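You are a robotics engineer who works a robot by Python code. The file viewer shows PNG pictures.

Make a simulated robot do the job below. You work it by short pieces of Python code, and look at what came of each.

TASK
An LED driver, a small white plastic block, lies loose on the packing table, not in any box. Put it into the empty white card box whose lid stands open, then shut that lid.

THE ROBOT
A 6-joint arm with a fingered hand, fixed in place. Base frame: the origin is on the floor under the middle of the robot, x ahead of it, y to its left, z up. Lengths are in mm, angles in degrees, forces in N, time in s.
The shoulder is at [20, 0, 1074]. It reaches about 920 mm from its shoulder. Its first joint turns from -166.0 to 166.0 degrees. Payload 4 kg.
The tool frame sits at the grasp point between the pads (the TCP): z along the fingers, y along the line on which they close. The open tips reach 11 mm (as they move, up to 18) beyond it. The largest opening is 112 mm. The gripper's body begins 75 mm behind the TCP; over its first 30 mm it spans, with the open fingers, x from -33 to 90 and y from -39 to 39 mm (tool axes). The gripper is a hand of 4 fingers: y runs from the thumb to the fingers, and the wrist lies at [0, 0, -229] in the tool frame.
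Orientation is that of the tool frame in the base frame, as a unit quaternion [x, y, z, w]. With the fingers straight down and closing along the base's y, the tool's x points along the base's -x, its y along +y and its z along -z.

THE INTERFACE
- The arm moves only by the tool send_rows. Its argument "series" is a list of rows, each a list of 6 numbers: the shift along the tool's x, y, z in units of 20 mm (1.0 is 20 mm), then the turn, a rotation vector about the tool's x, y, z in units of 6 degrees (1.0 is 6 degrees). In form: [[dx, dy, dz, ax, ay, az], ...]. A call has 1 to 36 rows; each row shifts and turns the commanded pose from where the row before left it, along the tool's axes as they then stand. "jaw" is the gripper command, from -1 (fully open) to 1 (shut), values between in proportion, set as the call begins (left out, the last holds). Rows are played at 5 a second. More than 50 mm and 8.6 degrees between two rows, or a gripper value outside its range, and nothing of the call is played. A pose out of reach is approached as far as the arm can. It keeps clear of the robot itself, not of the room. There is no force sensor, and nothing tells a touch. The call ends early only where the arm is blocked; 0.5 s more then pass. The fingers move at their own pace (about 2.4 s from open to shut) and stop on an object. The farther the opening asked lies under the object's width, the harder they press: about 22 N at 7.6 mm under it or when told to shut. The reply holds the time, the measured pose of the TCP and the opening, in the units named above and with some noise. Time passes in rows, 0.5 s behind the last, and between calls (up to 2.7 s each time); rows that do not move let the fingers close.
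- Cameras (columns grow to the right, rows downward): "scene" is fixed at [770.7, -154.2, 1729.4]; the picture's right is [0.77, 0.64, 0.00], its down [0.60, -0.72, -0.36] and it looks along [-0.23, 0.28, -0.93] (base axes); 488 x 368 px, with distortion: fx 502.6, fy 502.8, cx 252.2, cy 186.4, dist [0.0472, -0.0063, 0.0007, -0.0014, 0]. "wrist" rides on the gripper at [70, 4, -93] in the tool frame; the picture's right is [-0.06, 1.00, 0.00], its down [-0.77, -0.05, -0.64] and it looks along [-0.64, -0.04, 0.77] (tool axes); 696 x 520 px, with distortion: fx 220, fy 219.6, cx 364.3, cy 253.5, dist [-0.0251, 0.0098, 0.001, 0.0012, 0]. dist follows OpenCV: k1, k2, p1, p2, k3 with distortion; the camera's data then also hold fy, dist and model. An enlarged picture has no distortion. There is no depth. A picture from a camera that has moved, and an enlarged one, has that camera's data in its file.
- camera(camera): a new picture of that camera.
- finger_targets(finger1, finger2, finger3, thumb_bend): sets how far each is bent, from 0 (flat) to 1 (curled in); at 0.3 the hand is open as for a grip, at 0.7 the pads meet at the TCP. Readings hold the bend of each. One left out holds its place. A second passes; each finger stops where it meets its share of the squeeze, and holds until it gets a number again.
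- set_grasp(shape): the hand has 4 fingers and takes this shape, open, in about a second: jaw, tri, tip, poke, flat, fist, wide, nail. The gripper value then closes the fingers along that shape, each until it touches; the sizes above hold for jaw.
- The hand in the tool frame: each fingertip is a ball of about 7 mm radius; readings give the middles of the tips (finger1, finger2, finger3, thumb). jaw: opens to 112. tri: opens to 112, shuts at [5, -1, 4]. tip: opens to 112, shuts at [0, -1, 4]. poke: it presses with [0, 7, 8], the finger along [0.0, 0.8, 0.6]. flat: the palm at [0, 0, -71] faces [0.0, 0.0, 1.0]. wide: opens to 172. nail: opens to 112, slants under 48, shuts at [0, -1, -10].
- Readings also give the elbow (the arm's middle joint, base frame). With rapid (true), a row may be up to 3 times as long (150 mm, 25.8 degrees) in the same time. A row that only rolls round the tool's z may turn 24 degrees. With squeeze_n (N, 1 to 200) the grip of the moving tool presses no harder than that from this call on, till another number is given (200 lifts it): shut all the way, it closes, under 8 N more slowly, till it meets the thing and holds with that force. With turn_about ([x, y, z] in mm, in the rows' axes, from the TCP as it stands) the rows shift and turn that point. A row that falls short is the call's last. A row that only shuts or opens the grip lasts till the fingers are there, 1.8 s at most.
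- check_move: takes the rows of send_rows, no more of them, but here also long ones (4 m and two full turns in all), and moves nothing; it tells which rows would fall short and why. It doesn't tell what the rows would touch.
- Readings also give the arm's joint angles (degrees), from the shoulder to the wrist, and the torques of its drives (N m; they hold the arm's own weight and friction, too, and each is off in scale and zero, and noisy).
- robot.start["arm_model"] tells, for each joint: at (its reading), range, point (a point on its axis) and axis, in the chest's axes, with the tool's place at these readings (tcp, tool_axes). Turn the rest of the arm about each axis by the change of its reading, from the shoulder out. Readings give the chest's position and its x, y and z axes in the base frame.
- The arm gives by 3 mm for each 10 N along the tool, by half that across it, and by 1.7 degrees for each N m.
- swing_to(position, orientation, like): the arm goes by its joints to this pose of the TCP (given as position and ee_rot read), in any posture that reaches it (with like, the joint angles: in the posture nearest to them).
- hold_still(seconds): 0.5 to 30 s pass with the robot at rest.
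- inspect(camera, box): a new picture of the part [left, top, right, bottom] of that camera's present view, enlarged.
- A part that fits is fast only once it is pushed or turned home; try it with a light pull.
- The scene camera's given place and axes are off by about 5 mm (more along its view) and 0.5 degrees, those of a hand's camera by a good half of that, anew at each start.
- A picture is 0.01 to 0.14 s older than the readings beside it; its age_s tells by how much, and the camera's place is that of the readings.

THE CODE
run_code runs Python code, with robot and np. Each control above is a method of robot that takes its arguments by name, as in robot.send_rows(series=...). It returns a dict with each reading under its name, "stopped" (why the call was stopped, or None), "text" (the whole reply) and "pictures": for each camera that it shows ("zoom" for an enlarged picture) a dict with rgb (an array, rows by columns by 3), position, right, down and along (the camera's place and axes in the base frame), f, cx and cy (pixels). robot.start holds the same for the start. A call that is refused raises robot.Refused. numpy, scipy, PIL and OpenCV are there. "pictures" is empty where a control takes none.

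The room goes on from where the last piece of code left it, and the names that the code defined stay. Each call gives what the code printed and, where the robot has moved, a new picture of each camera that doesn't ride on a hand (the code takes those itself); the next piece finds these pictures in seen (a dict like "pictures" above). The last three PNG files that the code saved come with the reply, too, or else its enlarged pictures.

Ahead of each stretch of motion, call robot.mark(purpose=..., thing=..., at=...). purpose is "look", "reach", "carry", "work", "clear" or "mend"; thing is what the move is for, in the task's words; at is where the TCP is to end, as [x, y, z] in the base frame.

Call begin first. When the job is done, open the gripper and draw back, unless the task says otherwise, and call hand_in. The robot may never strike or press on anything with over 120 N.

Request:
begin()

```text
The code runs in /workdir/runs/start0.
clock: 0.0
position: [486.7, -120.9, 1133.8]
ee_rot: [0.0, 1.0, -0.001, 0.0]
finger_gap: 111.8
shape: jaw
bend: [0.3, 0.3, 0.3, 0.3]
fingertips: [[19.2, 62.1, 5.1], [0.2, 61.6, 5.1], [-18.6, 61.9, 5.1], [0.7, -63.7, 2.3]]
joint angles: [14.6, 22.5, 0.0, 85.2, -0.1, 72.3, -104.5]
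joint torques: [-0.42, -18.81, 0.11, -7.02, -0.06, 0.03, -0.01]
elbow: [195.8, -45.7, 1419.9]
chest position: [0.7, -0.8, 1073.8]
chest axes: [[1.0, 0.0, 0.0], [0.0, 1.0, 0.0], [0.0, 0.0, 1.0]]
at 0 s; pictures: scene
```

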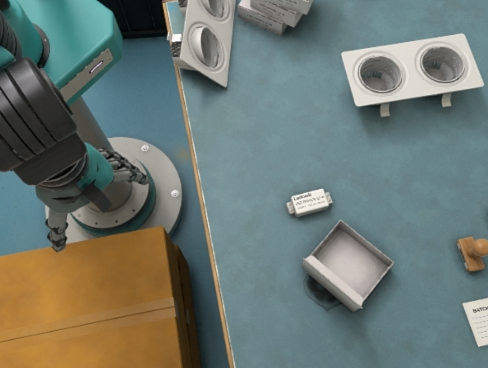

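```python
import numpy as np, cv2, json
from PIL import Image
print({k:v for k,v in robot.start.items() if k not in ('pictures','text')})
p=robot.start['pictures']['scene']
print({k:v for k,v in p.items() if k!='rgb'})
Image.fromarray(p['rgb']).resize((1464,1104),Image.LANCZOS).save('s0.png')
z=robot.inspect(camera='scene',box=[275,175,415,325])
Z0=z['pictures']['zoom']
print({k:v for k,v in Z0.items() if k!='rgb'},Z0['rgb'].shape)
Image.fromarray(Z0['rgb']).save('z0.png')
w=robot.camera(camera='wrist')
W0=w['pictures']['wrist']
print({k:v for k,v in W0.items() if k!='rgb'})
Image.fromarray(W0['rgb']).save('w0.png')
```

```text
{'stopped': None, 'clock': 0.0, 'position': [486.7, -120.9, 1133.8], 'ee_rot': [0.0, 1.0, -0.001, 0.0], 'finger_gap': 111.8, 'shape': 'jaw', 'bend': [0.3, 0.3, 0.3, 0.3], 'fingertips': [[19.2, 62.1, 5.1], [0.2, 61.6, 5.1], [-18.6, 61.9, 5.1], [0.7, -63.7, 2.3]], 'joint angles': [14.6, 22.5, 0.0, 85.2, -0.1, 72.3, -104.5], 'joint torques': [-0.42, -18.81, 0.11, -7.02, -0.06, 0.03, -0.01], 'elbow': [195.8, -45.7, 1419.9], 'chest position': [0.7, -0.8, 1073.8], 'chest axes': [[1.0, 0.0, 0.0], [0.0, 1.0, 0.0], [0.0, 0.0, 1.0]], 'arm_model': {'at': [14.63, 22.49, 0.0, 85.22, -0.13, 72.3, -104.5], 'range': [[-164.0, 164.0], [-84.0, 118.0], [0.0, 0.0], [2.0, 147.0], [-84.0, 84.0], [-115.0, 115.0], [-172.0, 172.0]], 'point': [[20.0, 0.0, -164.7], [20.0, 0.0, 0.0], [63.1, -11.3, 107.7], [197.1, -46.2, 344.7], [414.4, -103.0, 312.1], [486.0, -121.5, 288.4], [486.0, -121.4, 218.4]], 'axis': [[0.0, 0.0, -1.0], [0.2526, 0.9676, 0.0], [0.0, 0.0, 0.0], [0.2526, 0.9676, 0.0], [-0.2943, 0.0768, -0.9526], [0.2505, 0.9681, 0.0007], [-0.0001, 0.0007, -1.0]], 'slides': [False, False, False, False, False, False, False], 'tcp': [486.0, -121.3, 59.7], 'tool_axes': [[-1.0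, 0.0001, 0.0001], [0.0001, 1.0, 0.0007], [-0.0001, 0.0007, -1.0]]}}
{'position': array([ 770.7, -154.2, 1729.4]), 'right': array([0.7691, 0.6392, 0.    ]), 'down': array([ 0.5964, -0.7175, -0.3599]), 'along': array([-0.23  ,  0.2767, -0.933 ]), 'f': 502.6, 'cx': 252.2, 'cy': 186.4, 'fy': 502.8, 'dist': array([ 0.0472, -0.0063,  0.0007, -0.0014,  0.    ]), 'model': 'radial', 'age_s': 0.033}
{'position': array([ 770.7, -154.2, 1729.4]), 'right': array([0.7691, 0.6392, 0.    ]), 'down': array([ 0.5964, -0.7175, -0.3599]), 'along': array([-0.23  ,  0.2767, -0.933 ]), 'f': 1252.7, 'cx': 13.3, 'cy': 28.3, 'age_s': 0.033} (372, 488, 3)
{'position': array([ 416.5, -117.7, 1227.7]), 'right': array([6.33e-02, 9.98e-01, 2.00e-04]), 'down': array([ 0.7656, -0.0487,  0.6415]), 'along': array([ 0.6402, -0.0404, -0.7671]), 'f': 220.0, 'cx': 364.3, 'cy': 253.5, 'fy': 219.6, 'dist': array([-0.0251,  0.0098,  0.001 ,  0.0012,  0.    ]), 'model': 'radial', 'age_s': 0.026}
at 0 s; pictures: s0.png, z0.png, w0.png
```

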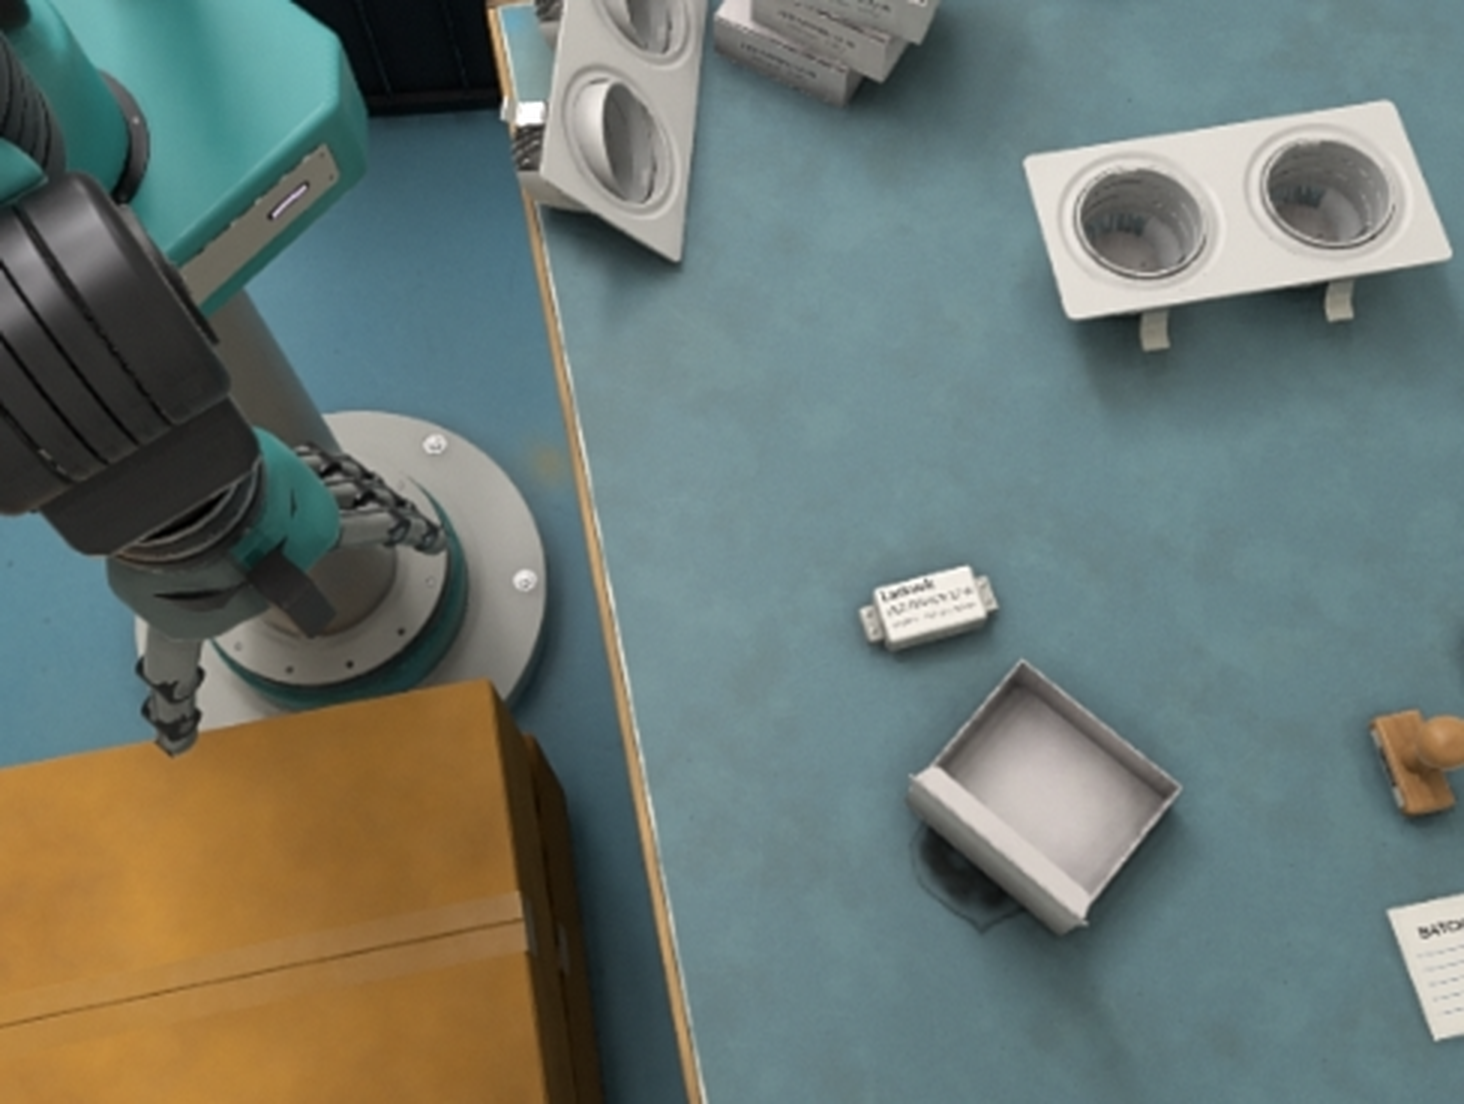

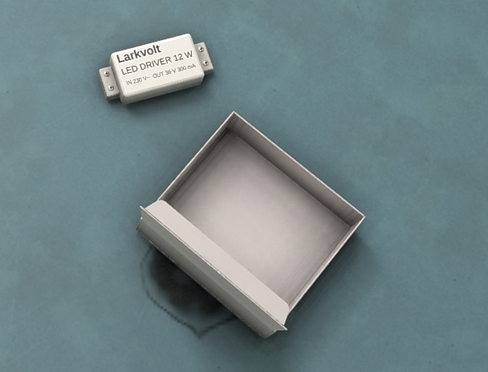

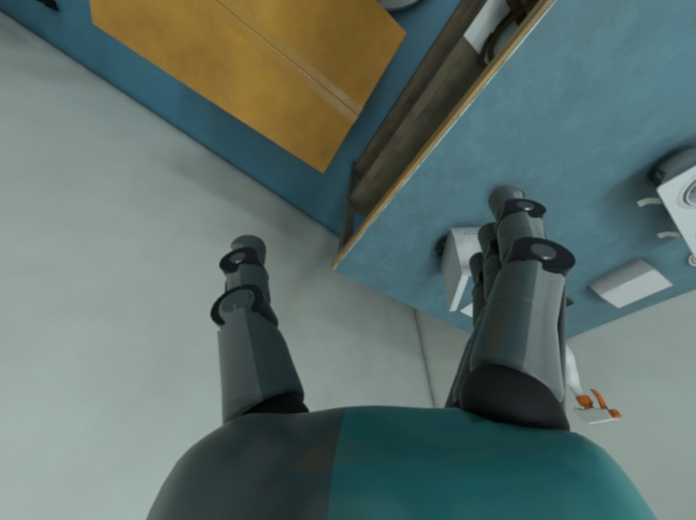

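```python
def zoom(cam,box,name,scale=2):
    z=robot.inspect(camera=cam,box=box)
    Z=z['pictures']['zoom']
    im=Image.fromarray(Z['rgb'])
    im=im.resize((im.width*scale,im.height*scale),Image.LANCZOS)
    im.save(name)
    print(name,{k:v for k,v in Z.items() if k!='rgb'},Z['rgb'].shape)
    return Z
Zb=zoom('scene',[290,215,410,320],'zb.png',3)
Zd=zoom('scene',[275,175,345,228],'zd.png',2)
Zw=zoom('wrist',[410,200,530,330],'zw.png',2)
```

```text
zb.png {'position': array([ 770.7, -154.2, 1729.4]), 'right': array([0.7691, 0.6392, 0.    ]), 'down': array([ 0.5964, -0.7175, -0.3599]), 'along': array([-0.23  ,  0.2767, -0.933 ]), 'f': 1790.3, 'cx': -103.4, 'cy': -101.5, 'age_s': 0.033} (372, 488, 3)
zd.png {'position': array([ 770.7, -154.2, 1729.4]), 'right': array([0.7691, 0.6392, 0.    ]), 'down': array([ 0.5964, -0.7175, -0.3599]), 'along': array([-0.23  ,  0.2767, -0.933 ]), 'f': 3506.4, 'cx': -159.2, 'cy': 80.8, 'age_s': 0.033} (372, 488, 3)
zw.png {'position': array([ 416.5, -117.7, 1227.7]), 'right': array([6.33e-02, 9.98e-01, 2.00e-04]), 'down': array([ 0.7656, -0.0487,  0.6415]), 'along': array([ 0.6402, -0.0404, -0.7671]), 'f': 864.6, 'cx': -70.7, 'cy': 213.5, 'age_s': 0.026} (517, 696, 3)
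at 0 s; pictures: zb.png, zd.png, zw.png
```

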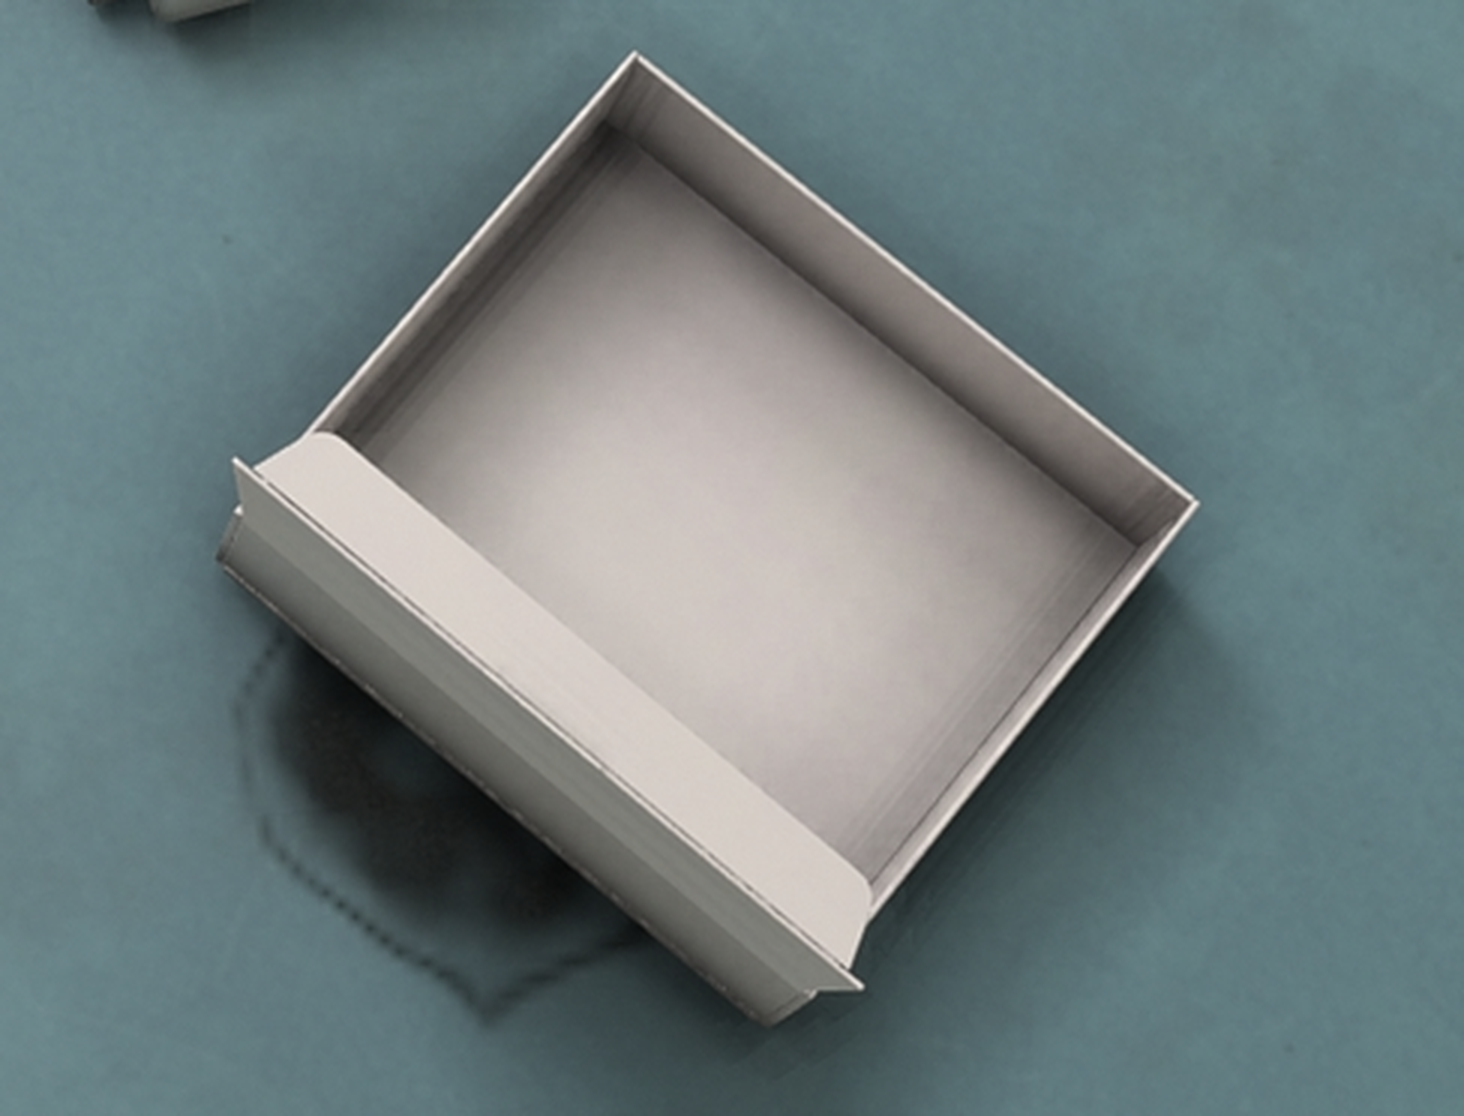

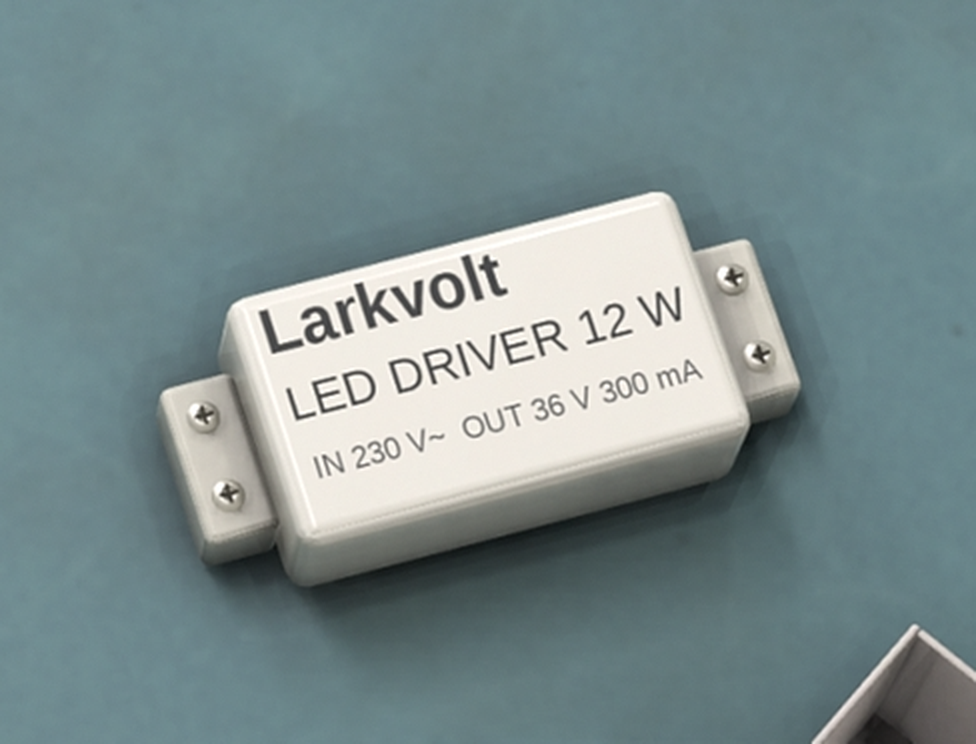

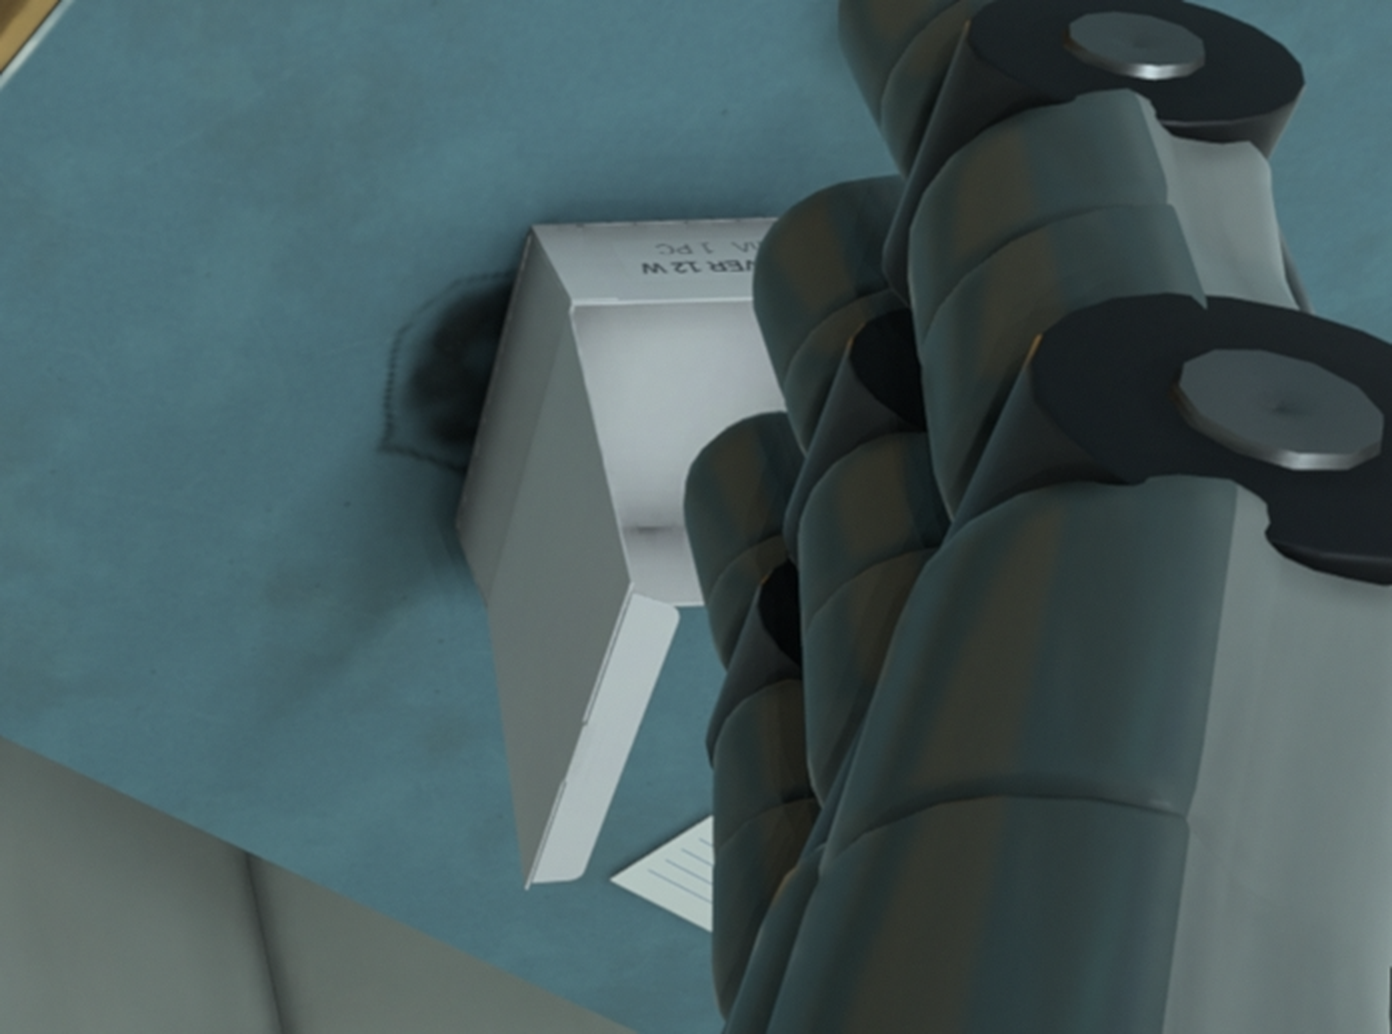

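```python
def ray(P,u,v,s=1):
    u=(u+0.5)/s-0.5; v=(v+0.5)/s-0.5
    if 'dist' in P and P.get('dist') is not None:
        K=np.array([[P['f'],0,P['cx']],[0,P.get('fy',P['f']),P['cy']],[0,0,1]])
        x,y=cv2.undistortPoints(np.array([[[u,v]]],float),K,np.array(P['dist']))[0,0]
    else:
        x=(u-P['cx'])/P['f']; y=(v-P['cy'])/P['f']
    d=np.array(P['along'])+x*np.array(P['right'])+y*np.array(P['down'])
    return np.array(P['position'],float),d/np.linalg.norm(d)
def tri(*rs):
    A=np.zeros((3,3));b=np.zeros(3)
    for o,d in rs:
        M=np.eye(3)-np.outer(d,d);A+=M;b+=M@o
    x=np.linalg.solve(A,b)
    return x,[round(float(np.linalg.norm(np.cross(x-o,d))),1) for o,d in rs]
def onz(r,z):
    o,d=r; return o+d*(z-o[2])/d[2]
def proj(P,X,s=1):
    X=np.array(X,float)-P['position']
    c=np.array([X@P['right'],X@P['down'],X@P['along']])
    if 'dist' in P:
        K=np.array([[P['f'],0,P['cx']],[0,P.get('fy',P['f']),P['cy']],[0,0,1]])
        uv=cv2.projectPoints(c[None],np.zeros(3),np.zeros(3),K,np.array(P['dist']))[0][0,0]
    else:
        uv=np.array([P['f']*c[0]/c[2]+P['cx'],P['f']*c[1]/c[2]+P['cy']])
    return (uv+0.5)*s-0.5
np.set_printoptions(precision=1,suppress=True)
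pts={'lidN':((235,459),(633,585)),'lidF':((864,988),(528,887)),'hingeN':((237,511),(573,303)),'hingeF':((815,993),(487,600)),'botN':((218,558),(532,226)),'botF':((770,1027),(457,524)),'stain':((487,1020),(382,447))}
for k,(a,b) in pts.items():
    print(k,*tri(ray(Zb,*a,3),ray(Zw,*b,2)))
```

```text
lidN [715.7  41.3 940.6] [3.5, 3.5]
lidF [832.9  38.  941.4] [3.7, 3.7]
hingeN [714.   60.9 832.3] [3.6, 3.6]
hingeF [836.2  58.8 828.7] [3.4, 3.4]
botN [714.2  61.4 792.9] [3.5, 3.5]
botF [836.2  58.1 792.3] [3.8, 3.8]
stain [798.5  27.7 793.3] [3.6, 3.6]
at 0 s; pictures: none, as the robot has not moved
```

```python
zt=793
for k,a in {'FN':(636,52),'FF':(1198,503),'hN':(237,511),'hF':(815,993)}.items():
    print(k,onz(ray(Zb,*a,3),zt+38))
for k,a in {'FN in bot':(607,122),'FF in bot':(1140,545),'bN':(218,558),'bF':(770,1027)}.items():
    print(k,onz(ray(Zb,*a,3),zt+1))
for h in (20,24):
  print(h)
  for k,a in {'TL':(228,299),'TR':(668,187),'BR':(750,425),'BL':(305,545)}.items():
    print(k,onz(ray(Zd,*a,2),zt+h))
for k,a in {'BL bot':(295,590),'BR bot':(731,477),'tabBL':(207,565),'tabBR':(793,412)}.items():
    print(k,onz(ray(Zd,*a,2),zt))
for k,a in {'tTL':(160,390),'tTR':(748,238),'tBR':(800,386),'tBL':(210,541)}.items():
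    print(k,onz(ray(Zd,*a,2),zt+12))
# table edge
S0=robot.start['pictures']['scene']
for a in [(500,10),(590,550),(690,1100)]:
    print(onz(ray(S0,*a,3),zt))
for a in [(1400,760),(1420,950),(1025,157),(1070,320),(680,262),(850,105)]:
    print(a,onz(ray(S0,*a,3),zt))
Zb2=zoom('scene',[295,245,335,280],'zb2.png',2)
Zb3=zoom('scene',[335,285,375,320],'zb3.png',2)
Zw2=zoom('wrist',[440,265,490,320],'zw2.png',2)
```

```text
FN [718.9 166.6 831. ]
FF [839.3 162.9 831. ]
hN [714.9  57.7 831. ]
hF [836.7  54.8 831. ]
FN in bot [720.5 165.8 794. ]
FF in bot [838.5 163.1 794. ]
bN [715.1  57.6 794. ]
bF [836.8  53.9 794. ]
20
TL [616.2 150.4 813. ]
TR [653.2 202.8 813. ]
BR [683.1 181.9 813. ]
BL [646.5 128.9 813. ]
24
TL [616.9 149.1 817. ]
TR [653.7 201.3 817. ]
BR [683.4 180.4 817. ]
BL [647.  127.7 817. ]
BL bot [646.8 129.  793. ]
BR bot [683.7 181.3 793. ]
tabBL [635. 124. 793.]
tabBR [684.7 194.7 793. ]
tTL [615.9 136.4 805. ]
tTR [665.5 207.  805. ]
tBR [684.2 193.9 805. ]
tBL [634.9 123.4 805. ]
[ 98.4 345.5 793. ]
[449.3  57.7 793. ]
[ 724.7 -160.1  793. ]
(1400, 760) [936.5 278.4 793. ]
(1420, 950) [1005.4  185.1  793. ]
(1025, 157) [487.9 495.5 793. ]
(1070, 320) [593.5 404.9 793. ]
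(680, 262) [350.1 264.6 793. ]
(850, 105) [359.4 449.3 793. ]
zb2.png {'position': array([ 770.7, -154.2, 1729.4]), 'right': array([0.8, 0.6, 0. ]), 'down': array([ 0.6, -0.7, -0.4]), 'along': array([-0.2,  0.3, -0.9]), 'f': 5358.1, 'cx': -424.5, 'cy': -623.4, 'age_s': 0.033} (372, 488, 3)
zb3.png {'position': array([ 770.7, -154.2, 1729.4]), 'right': array([0.8, 0.6, 0. ]), 'down': array([ 0.6, -0.7, -0.4]), 'along': array([-0.2,  0.3, -0.9]), 'f': 5383.4, 'cx': -853.1, 'cy': -1051.5, 'age_s': 0.033} (372, 488, 3)
zw2.png {'position': array([ 416.5, -117.7, 1227.7]), 'right': array([0.1, 1. , 0. ]), 'down': array([ 0.8, -0. ,  0.6]), 'along': array([ 0.6, -0. , -0.8]), 'f': 2052.7, 'cx': -595.6, 'cy': -107.5, 'age_s': 0.026} (517, 696, 3)
at 0 s; pictures: zb2.png, zb3.png, zw2.png
```

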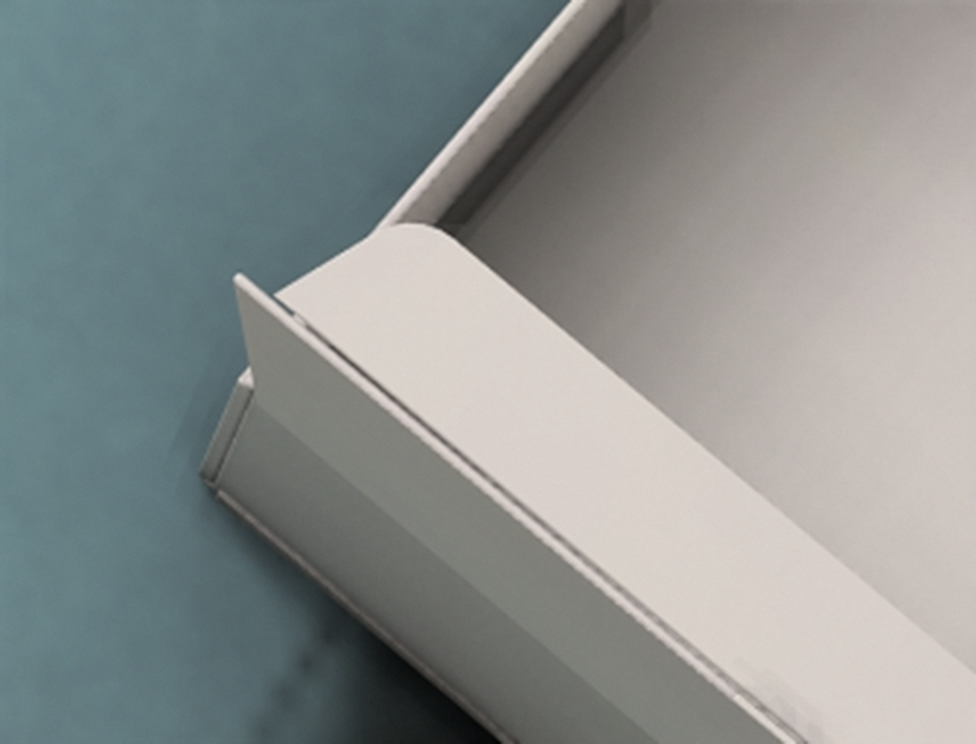

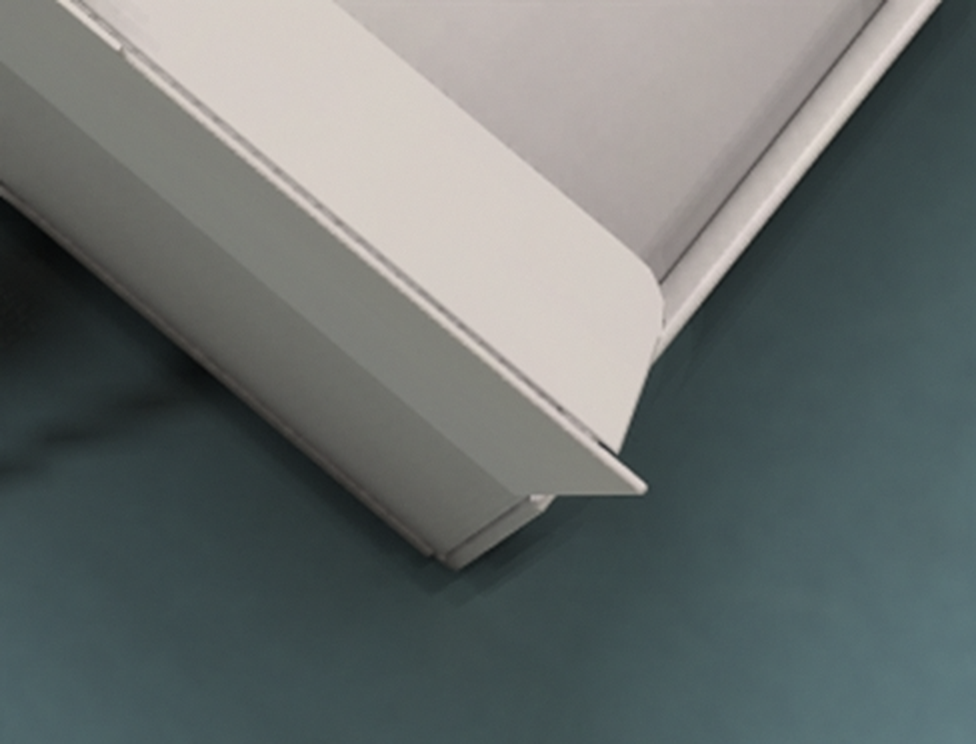

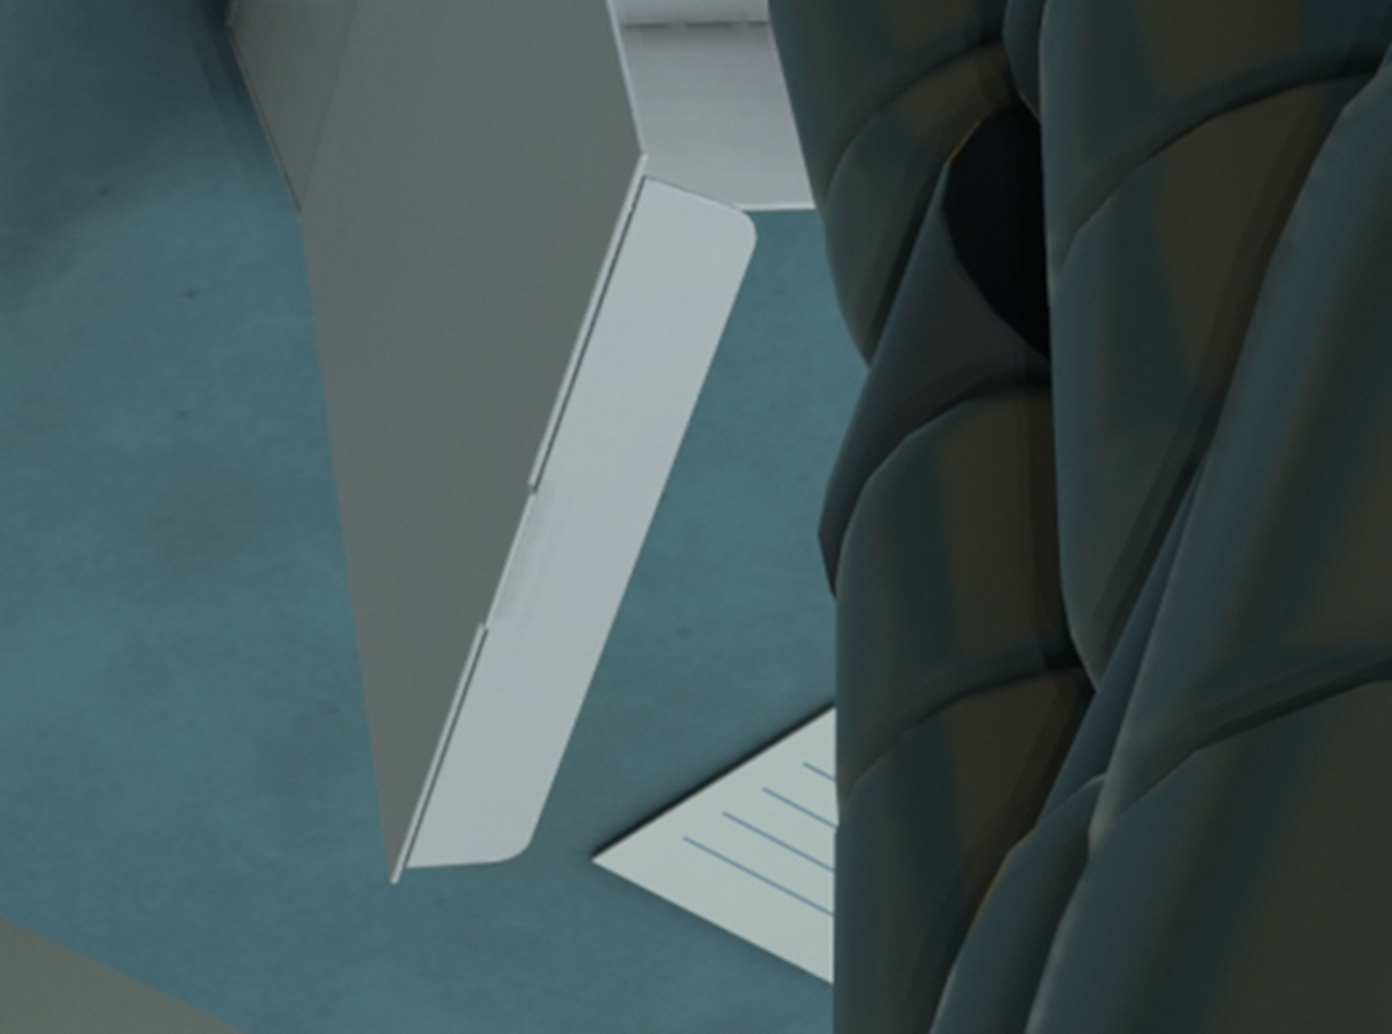

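```python
from scipy.spatial.transform import Rotation as Rot, Slerp
R_down=np.array([[-1,0,0],[0,1,0],[0,0,-1]],float).T
def ori(yaw,tilt,roll=0):
    # yaw about base z; tilt: fingers lean towards +x(yawed); roll: fingers lean towards +y
    return Rot.from_euler('z',yaw,degrees=True).as_matrix()@Rot.from_euler('x',roll,degrees=True).as_matrix()@Rot.from_euler('y',-tilt,degrees=True).as_matrix()@R_down
cmd={'p':np.array(robot.start['position'],float),'R':Rot.from_quat(robot.start['ee_rot']).as_matrix()}
def rows_for(poses,p=None,R=None):
    p=cmd['p'].copy() if p is None else p; R=cmd['R'].copy() if R is None else R
    rows=[]
    for q,Q in poses:
        q=np.array(q,float)
        d=R.T@(q-p)/20
        a=Rot.from_matrix(R.T@Q).as_rotvec(degrees=True)/6
        rows.append([float(x) for x in (*d,*a)])
        p,R=q,Q
    return rows
def chk(poses):
    r=robot.check_move(series=rows_for(poses)); print(r['text'])
print(ori(0,18))
for t in (14,16,18,20):
    print('tilt',t)
    chk([((600,100,950),ori(54.8,t)),((648,163,818),ori(54.8,t)),((648,163,880),ori(54.8,t)),((762,112,880),ori(-1.6,t)),((762,112,820),ori(-1.6,t))])
# flap corners
for k,(a,Za,b) in {'lidN':((237,275),Zb2,(644,156)),'flapRootN':((275,294),Zb2,(646,178)),'lidF':((647,489),Zb3,(394,883)),'flapRootF':((619,453),Zb3,(407,867)),'flapTipN':((410,224),Zb2,(751,216)),'flapTipF':((662,285),Zb3,(522,855)),'hingeF':((532,495),Zb3,(300,212)),'botF':((458,571),Zb3,(227,25))}.items():
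    print(k,*tri(ray(Za,*a,2),ray(Zw2,*b,2)))
```

```text
[[-1.   0.   0.3]
 [ 0.   1.   0. ]
 [-0.3  0.  -1. ]]
tilt 14
every row is in reach
fingertips at the last pose, as now bent (base frame): [[746.0, 175.0, 812.0], [764.0, 174.0, 816.0], [783.0, 174.0, 821.0], [760.0, 48.0, 818.0]]
tilt 16
every row is in reach
fingertips at the last pose, as now bent (base frame): [[746.0, 175.0, 811.0], [765.0, 174.0, 816.0], [783.0, 174.0, 821.0], [760.0, 48.0, 818.0]]
tilt 18
every row is in reach
fingertips at the last pose, as now bent (base frame): [[747.0, 175.0, 810.0], [765.0, 174.0, 816.0], [783.0, 174.0, 822.0], [761.0, 48.0, 818.0]]
tilt 20
every row is in reach
fingertips at the last pose, as now bent (base frame): [[747.0, 175.0, 810.0], [765.0, 174.0, 816.0], [783.0, 174.0, 823.0], [761.0, 48.0, 818.0]]
lidN [715.6  41.3 940.2] [3.4, 3.4]
flapRootN [718.7  42.1 940.2] [3.5, 3.5]
lidF [833.   37.5 942.2] [3.6, 3.6]
flapRootF [829.9  38.4 942.1] [3.7, 3.7]
flapTipN [723.2  52.6 941.8] [3.7, 3.7]
flapTipF [825.2  49.7 944.4] [3.8, 3.8]
hingeF [834.8  57.1 833.2] [3.5, 3.5]
botF [836.4  57.3 794.2] [3.9, 3.9]
at 0 s; pictures: scene
```

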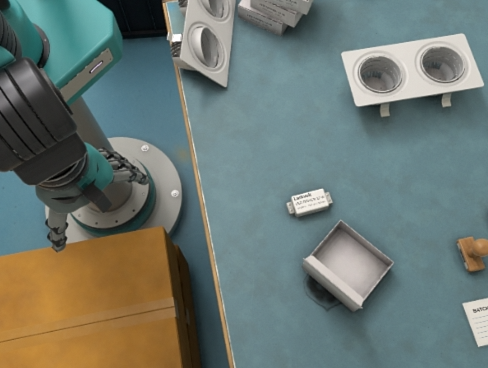

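```python
np.set_printoptions(precision=2,suppress=True)
for t in (6,8,10,12):
    print('tilt',t)
    chk([((600,100,950),ori(54.8,t)),((648,163,818),ori(54.8,t)),((648,163,880),ori(54.8,t)),((762,112,880),ori(-1.6,t)),((762,112,816),ori(-1.6,t))])
for t in (14,18,22):
    print('lid tilt',t)
    chk([((600,100,990),ori(0,t)),((770,100,980),ori(0,t)),((770,10,980),ori(0,t)),((770,10,930),ori(0,t)),((775,160,840),ori(0,t))])
```

```text
tilt 6
would fall short: row 4, 5 (row 4: the arm is stretched; short by 40.0 mm and 18.0 degrees; no clear posture reaches the last pose from here; it does with the tool turned by [20.0, -22.0, 2.0] degrees about the base axes)
fingertips at the last pose, as now bent (base frame): [[745.0, 175.0, 810.0], [764.0, 174.0, 812.0], [783.0, 174.0, 814.0], [760.0, 48.0, 814.0]]
tilt 8
would fall short: row 4, 5 (row 4: the arm is stretched; short by 29.0 mm and 13.0 degrees; no clear posture reaches the last pose from here; it does with the tool turned by [20.0, -22.0, 3.0] degrees about the base axes)
fingertips at the last pose, as now bent (base frame): [[745.0, 175.0, 809.0], [764.0, 174.0, 812.0], [783.0, 174.0, 815.0], [760.0, 48.0, 814.0]]
tilt 10
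would fall short: row 4, 5 (row 4: the arm is stretched; short by 20.0 mm and 8.0 degrees; no clear posture reaches the last pose from here; it does with the tool turned by [20.0, -22.0, 4.0] degrees about the base axes)
fingertips at the last pose, as now bent (base frame): [[745.0, 175.0, 809.0], [764.0, 174.0, 812.0], [783.0, 174.0, 815.0], [760.0, 48.0, 814.0]]
tilt 12
would fall short: row 4, 5 (row 4: the arm is stretched; short by 11.0 mm and 4.0 degrees; no clear posture reaches the last pose from here; it does with the tool turned by [20.0, -22.0, 4.0] degrees about the base axes)
fingertips at the last pose, as now bent (base frame): [[746.0, 175.0, 808.0], [764.0, 174.0, 812.0], [783.0, 174.0, 816.0], [760.0, 48.0, 814.0]]
lid tilt 14
would fall short: row 2, 3, 4, 5 (row 2: the arm is stretched; short by 20.0 mm and 0.0 degrees; no clear posture reaches the last pose from here; it does with the tool turned by [21.0, -21.0, 5.0] degrees about the base axes)
fingertips at the last pose, as now bent (base frame): [[757.0, 222.0, 832.0], [776.0, 222.0, 836.0], [794.0, 222.0, 841.0], [775.0, 96.0, 838.0]]
lid tilt 18
would fall short: row 2, 5 (row 2: the arm is stretched; short by 4.0 mm and 0.0 degrees; no clear posture reaches the last pose from here; it does with the tool turned by [20.0, -21.0, 6.0] degrees about the base axes)
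fingertips at the last pose, as now bent (base frame): [[758.0, 222.0, 830.0], [776.0, 222.0, 836.0], [794.0, 222.0, 842.0], [775.0, 96.0, 838.0]]
lid tilt 22
every row is in reach
fingertips at the last pose, as now bent (base frame): [[759.0, 222.0, 829.0], [776.0, 222.0, 836.0], [794.0, 222.0, 843.0], [776.0, 96.0, 838.0]]
at 0 s; pictures: scene
```

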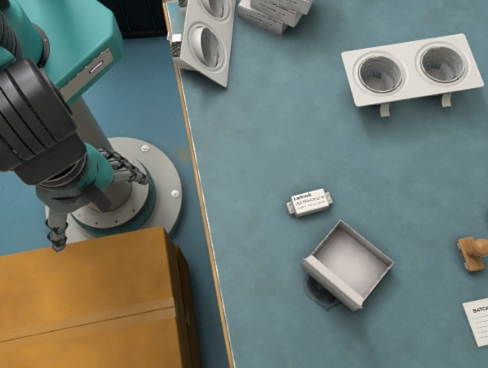

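```python
last={}
def ease(n):
    t=np.arange(1,n+1)/n
    return 0.5-0.5*np.cos(np.pi*t)
def line(p1,R1,n,p0=None,R0=None,e=True):
    p0=cmd['p'] if p0 is None else np.array(p0,float); R0=cmd['R'] if R0 is None else R0
    s=ease(n) if e else np.arange(1,n+1)/n
    sl=Slerp([0,1],Rot.from_matrix([R0,R1]))
    return [(p0+(np.array(p1,float)-p0)*k,sl(min(k,1)).as_matrix()) for k in s]
def go(poses,**kw):
    global last
    r=robot.send_rows(series=rows_for(poses),**kw)
    cmd['p']=np.array(poses[-1][0],float); cmd['R']=poses[-1][1]
    last=r
    Rm=Rot.from_quat(r['ee_rot']).as_matrix()
    print(r['text'])
    print('err',np.array(r['position'])-cmd['p'],Rot.from_matrix(Rm@cmd['R'].T).as_rotvec(degrees=True))
    print('tips',(Rm@np.array(r['fingertips']).T).T+r['position'])
    return r
def wrist(name,scale=2):
    W=robot.camera(camera='wrist')['pictures']['wrist']
    im=Image.fromarray(W['rgb']); im.resize((im.width*scale,im.height*scale),Image.LANCZOS).save(name)
    return W
Rg=ori(54.8,17)
pg=np.array([648,162.5,818.])
pre=pg-Rg[:,2]*80
robot.mark(purpose='reach',thing='LED driver',at=[float(x) for x in pre])
go(line(pre,Rg,14),jaw=-0.2)
W1=wrist('w1.png')
```

```text
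clock: 3.2
position: [634.9, 144.7, 894.8]
ee_rot: [-0.456, 0.878, 0.071, 0.13]
finger_gap: 67.5
shape: jaw
bend: [0.46, 0.46, 0.46, 0.46]
fingertips: [[18.6, 40.1, 3.5], [-0.3, 39.6, 4.1], [-19.3, 40.3, 3.9], [0.1, -41.0, 2.4]]
joint angles: [-6.6, 52.8, 0.0, 77.8, -16.1, 37.0, -127.1]
joint torques: [-0.45, -27.72, 0.06, -6.7, -0.32, -0.1, 0.08]
elbow: [348.6, 41.4, 1280.7]
joints allow a turn about the tool's z of: [300.0, -40.0]
chest position: [0.8, -0.8, 1073.8]
chest axes: [[1.0, 0.0, -0.0001], [0.0, 1.0, 0.0], [0.0001, 0.0, 1.0]]
err [0.38 1.31 0.3 ] [0.22 0.27 0.14]
tips [[592.4  154.04 886.25]
 [603.32 168.68 891.21]
 [613.18 183.88 896.97]
 [668.8  121.66 892.23]]
at 3 s; pictures: scene, w1.png
```

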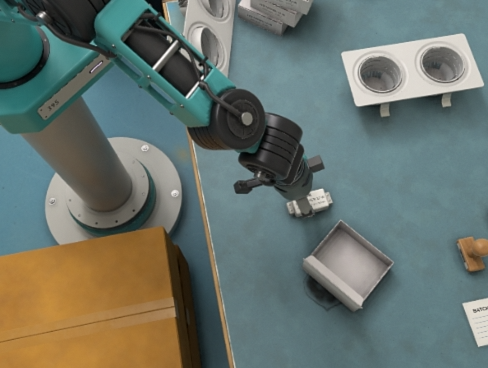

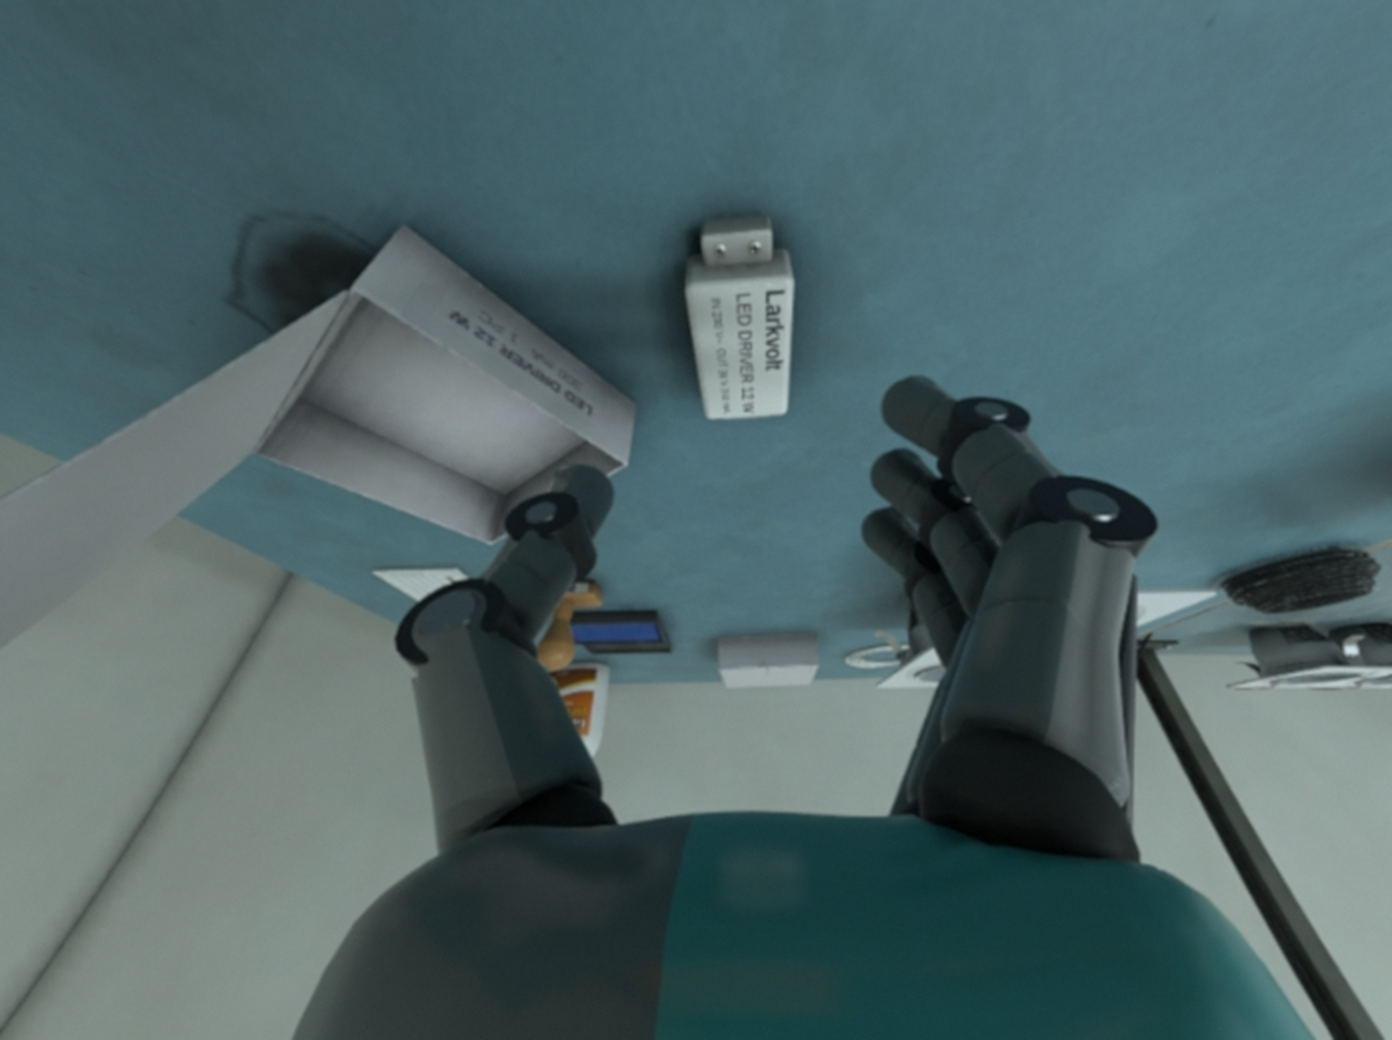

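```python
Zw3=zoom('wrist',[310,95,430,220],'zw3.png',2)
Zw4=zoom('wrist',[100,95,330,280],'zw4.png',2)
```

```text
zw3.png {'position': array([576.9,  68.9, 963.5]), 'right': array([-0.78,  0.62,  0.02]), 'down': array([0.36, 0.41, 0.84]), 'along': array([ 0.51,  0.66, -0.54]), 'f': 892.5, 'cx': 325.2, 'cy': 653.4, 'age_s': 0.056} (517, 696, 3)
zw4.png {'position': array([576.9,  68.9, 963.5]), 'right': array([-0.78,  0.62,  0.02]), 'down': array([0.36, 0.41, 0.84]), 'along': array([ 0.51,  0.66, -0.54]), 'f': 602.9, 'cx': 764.5, 'cy': 443.9, 'age_s': 0.056} (517, 696, 3)
at 3 s; pictures: zw3.png, zw4.png
```

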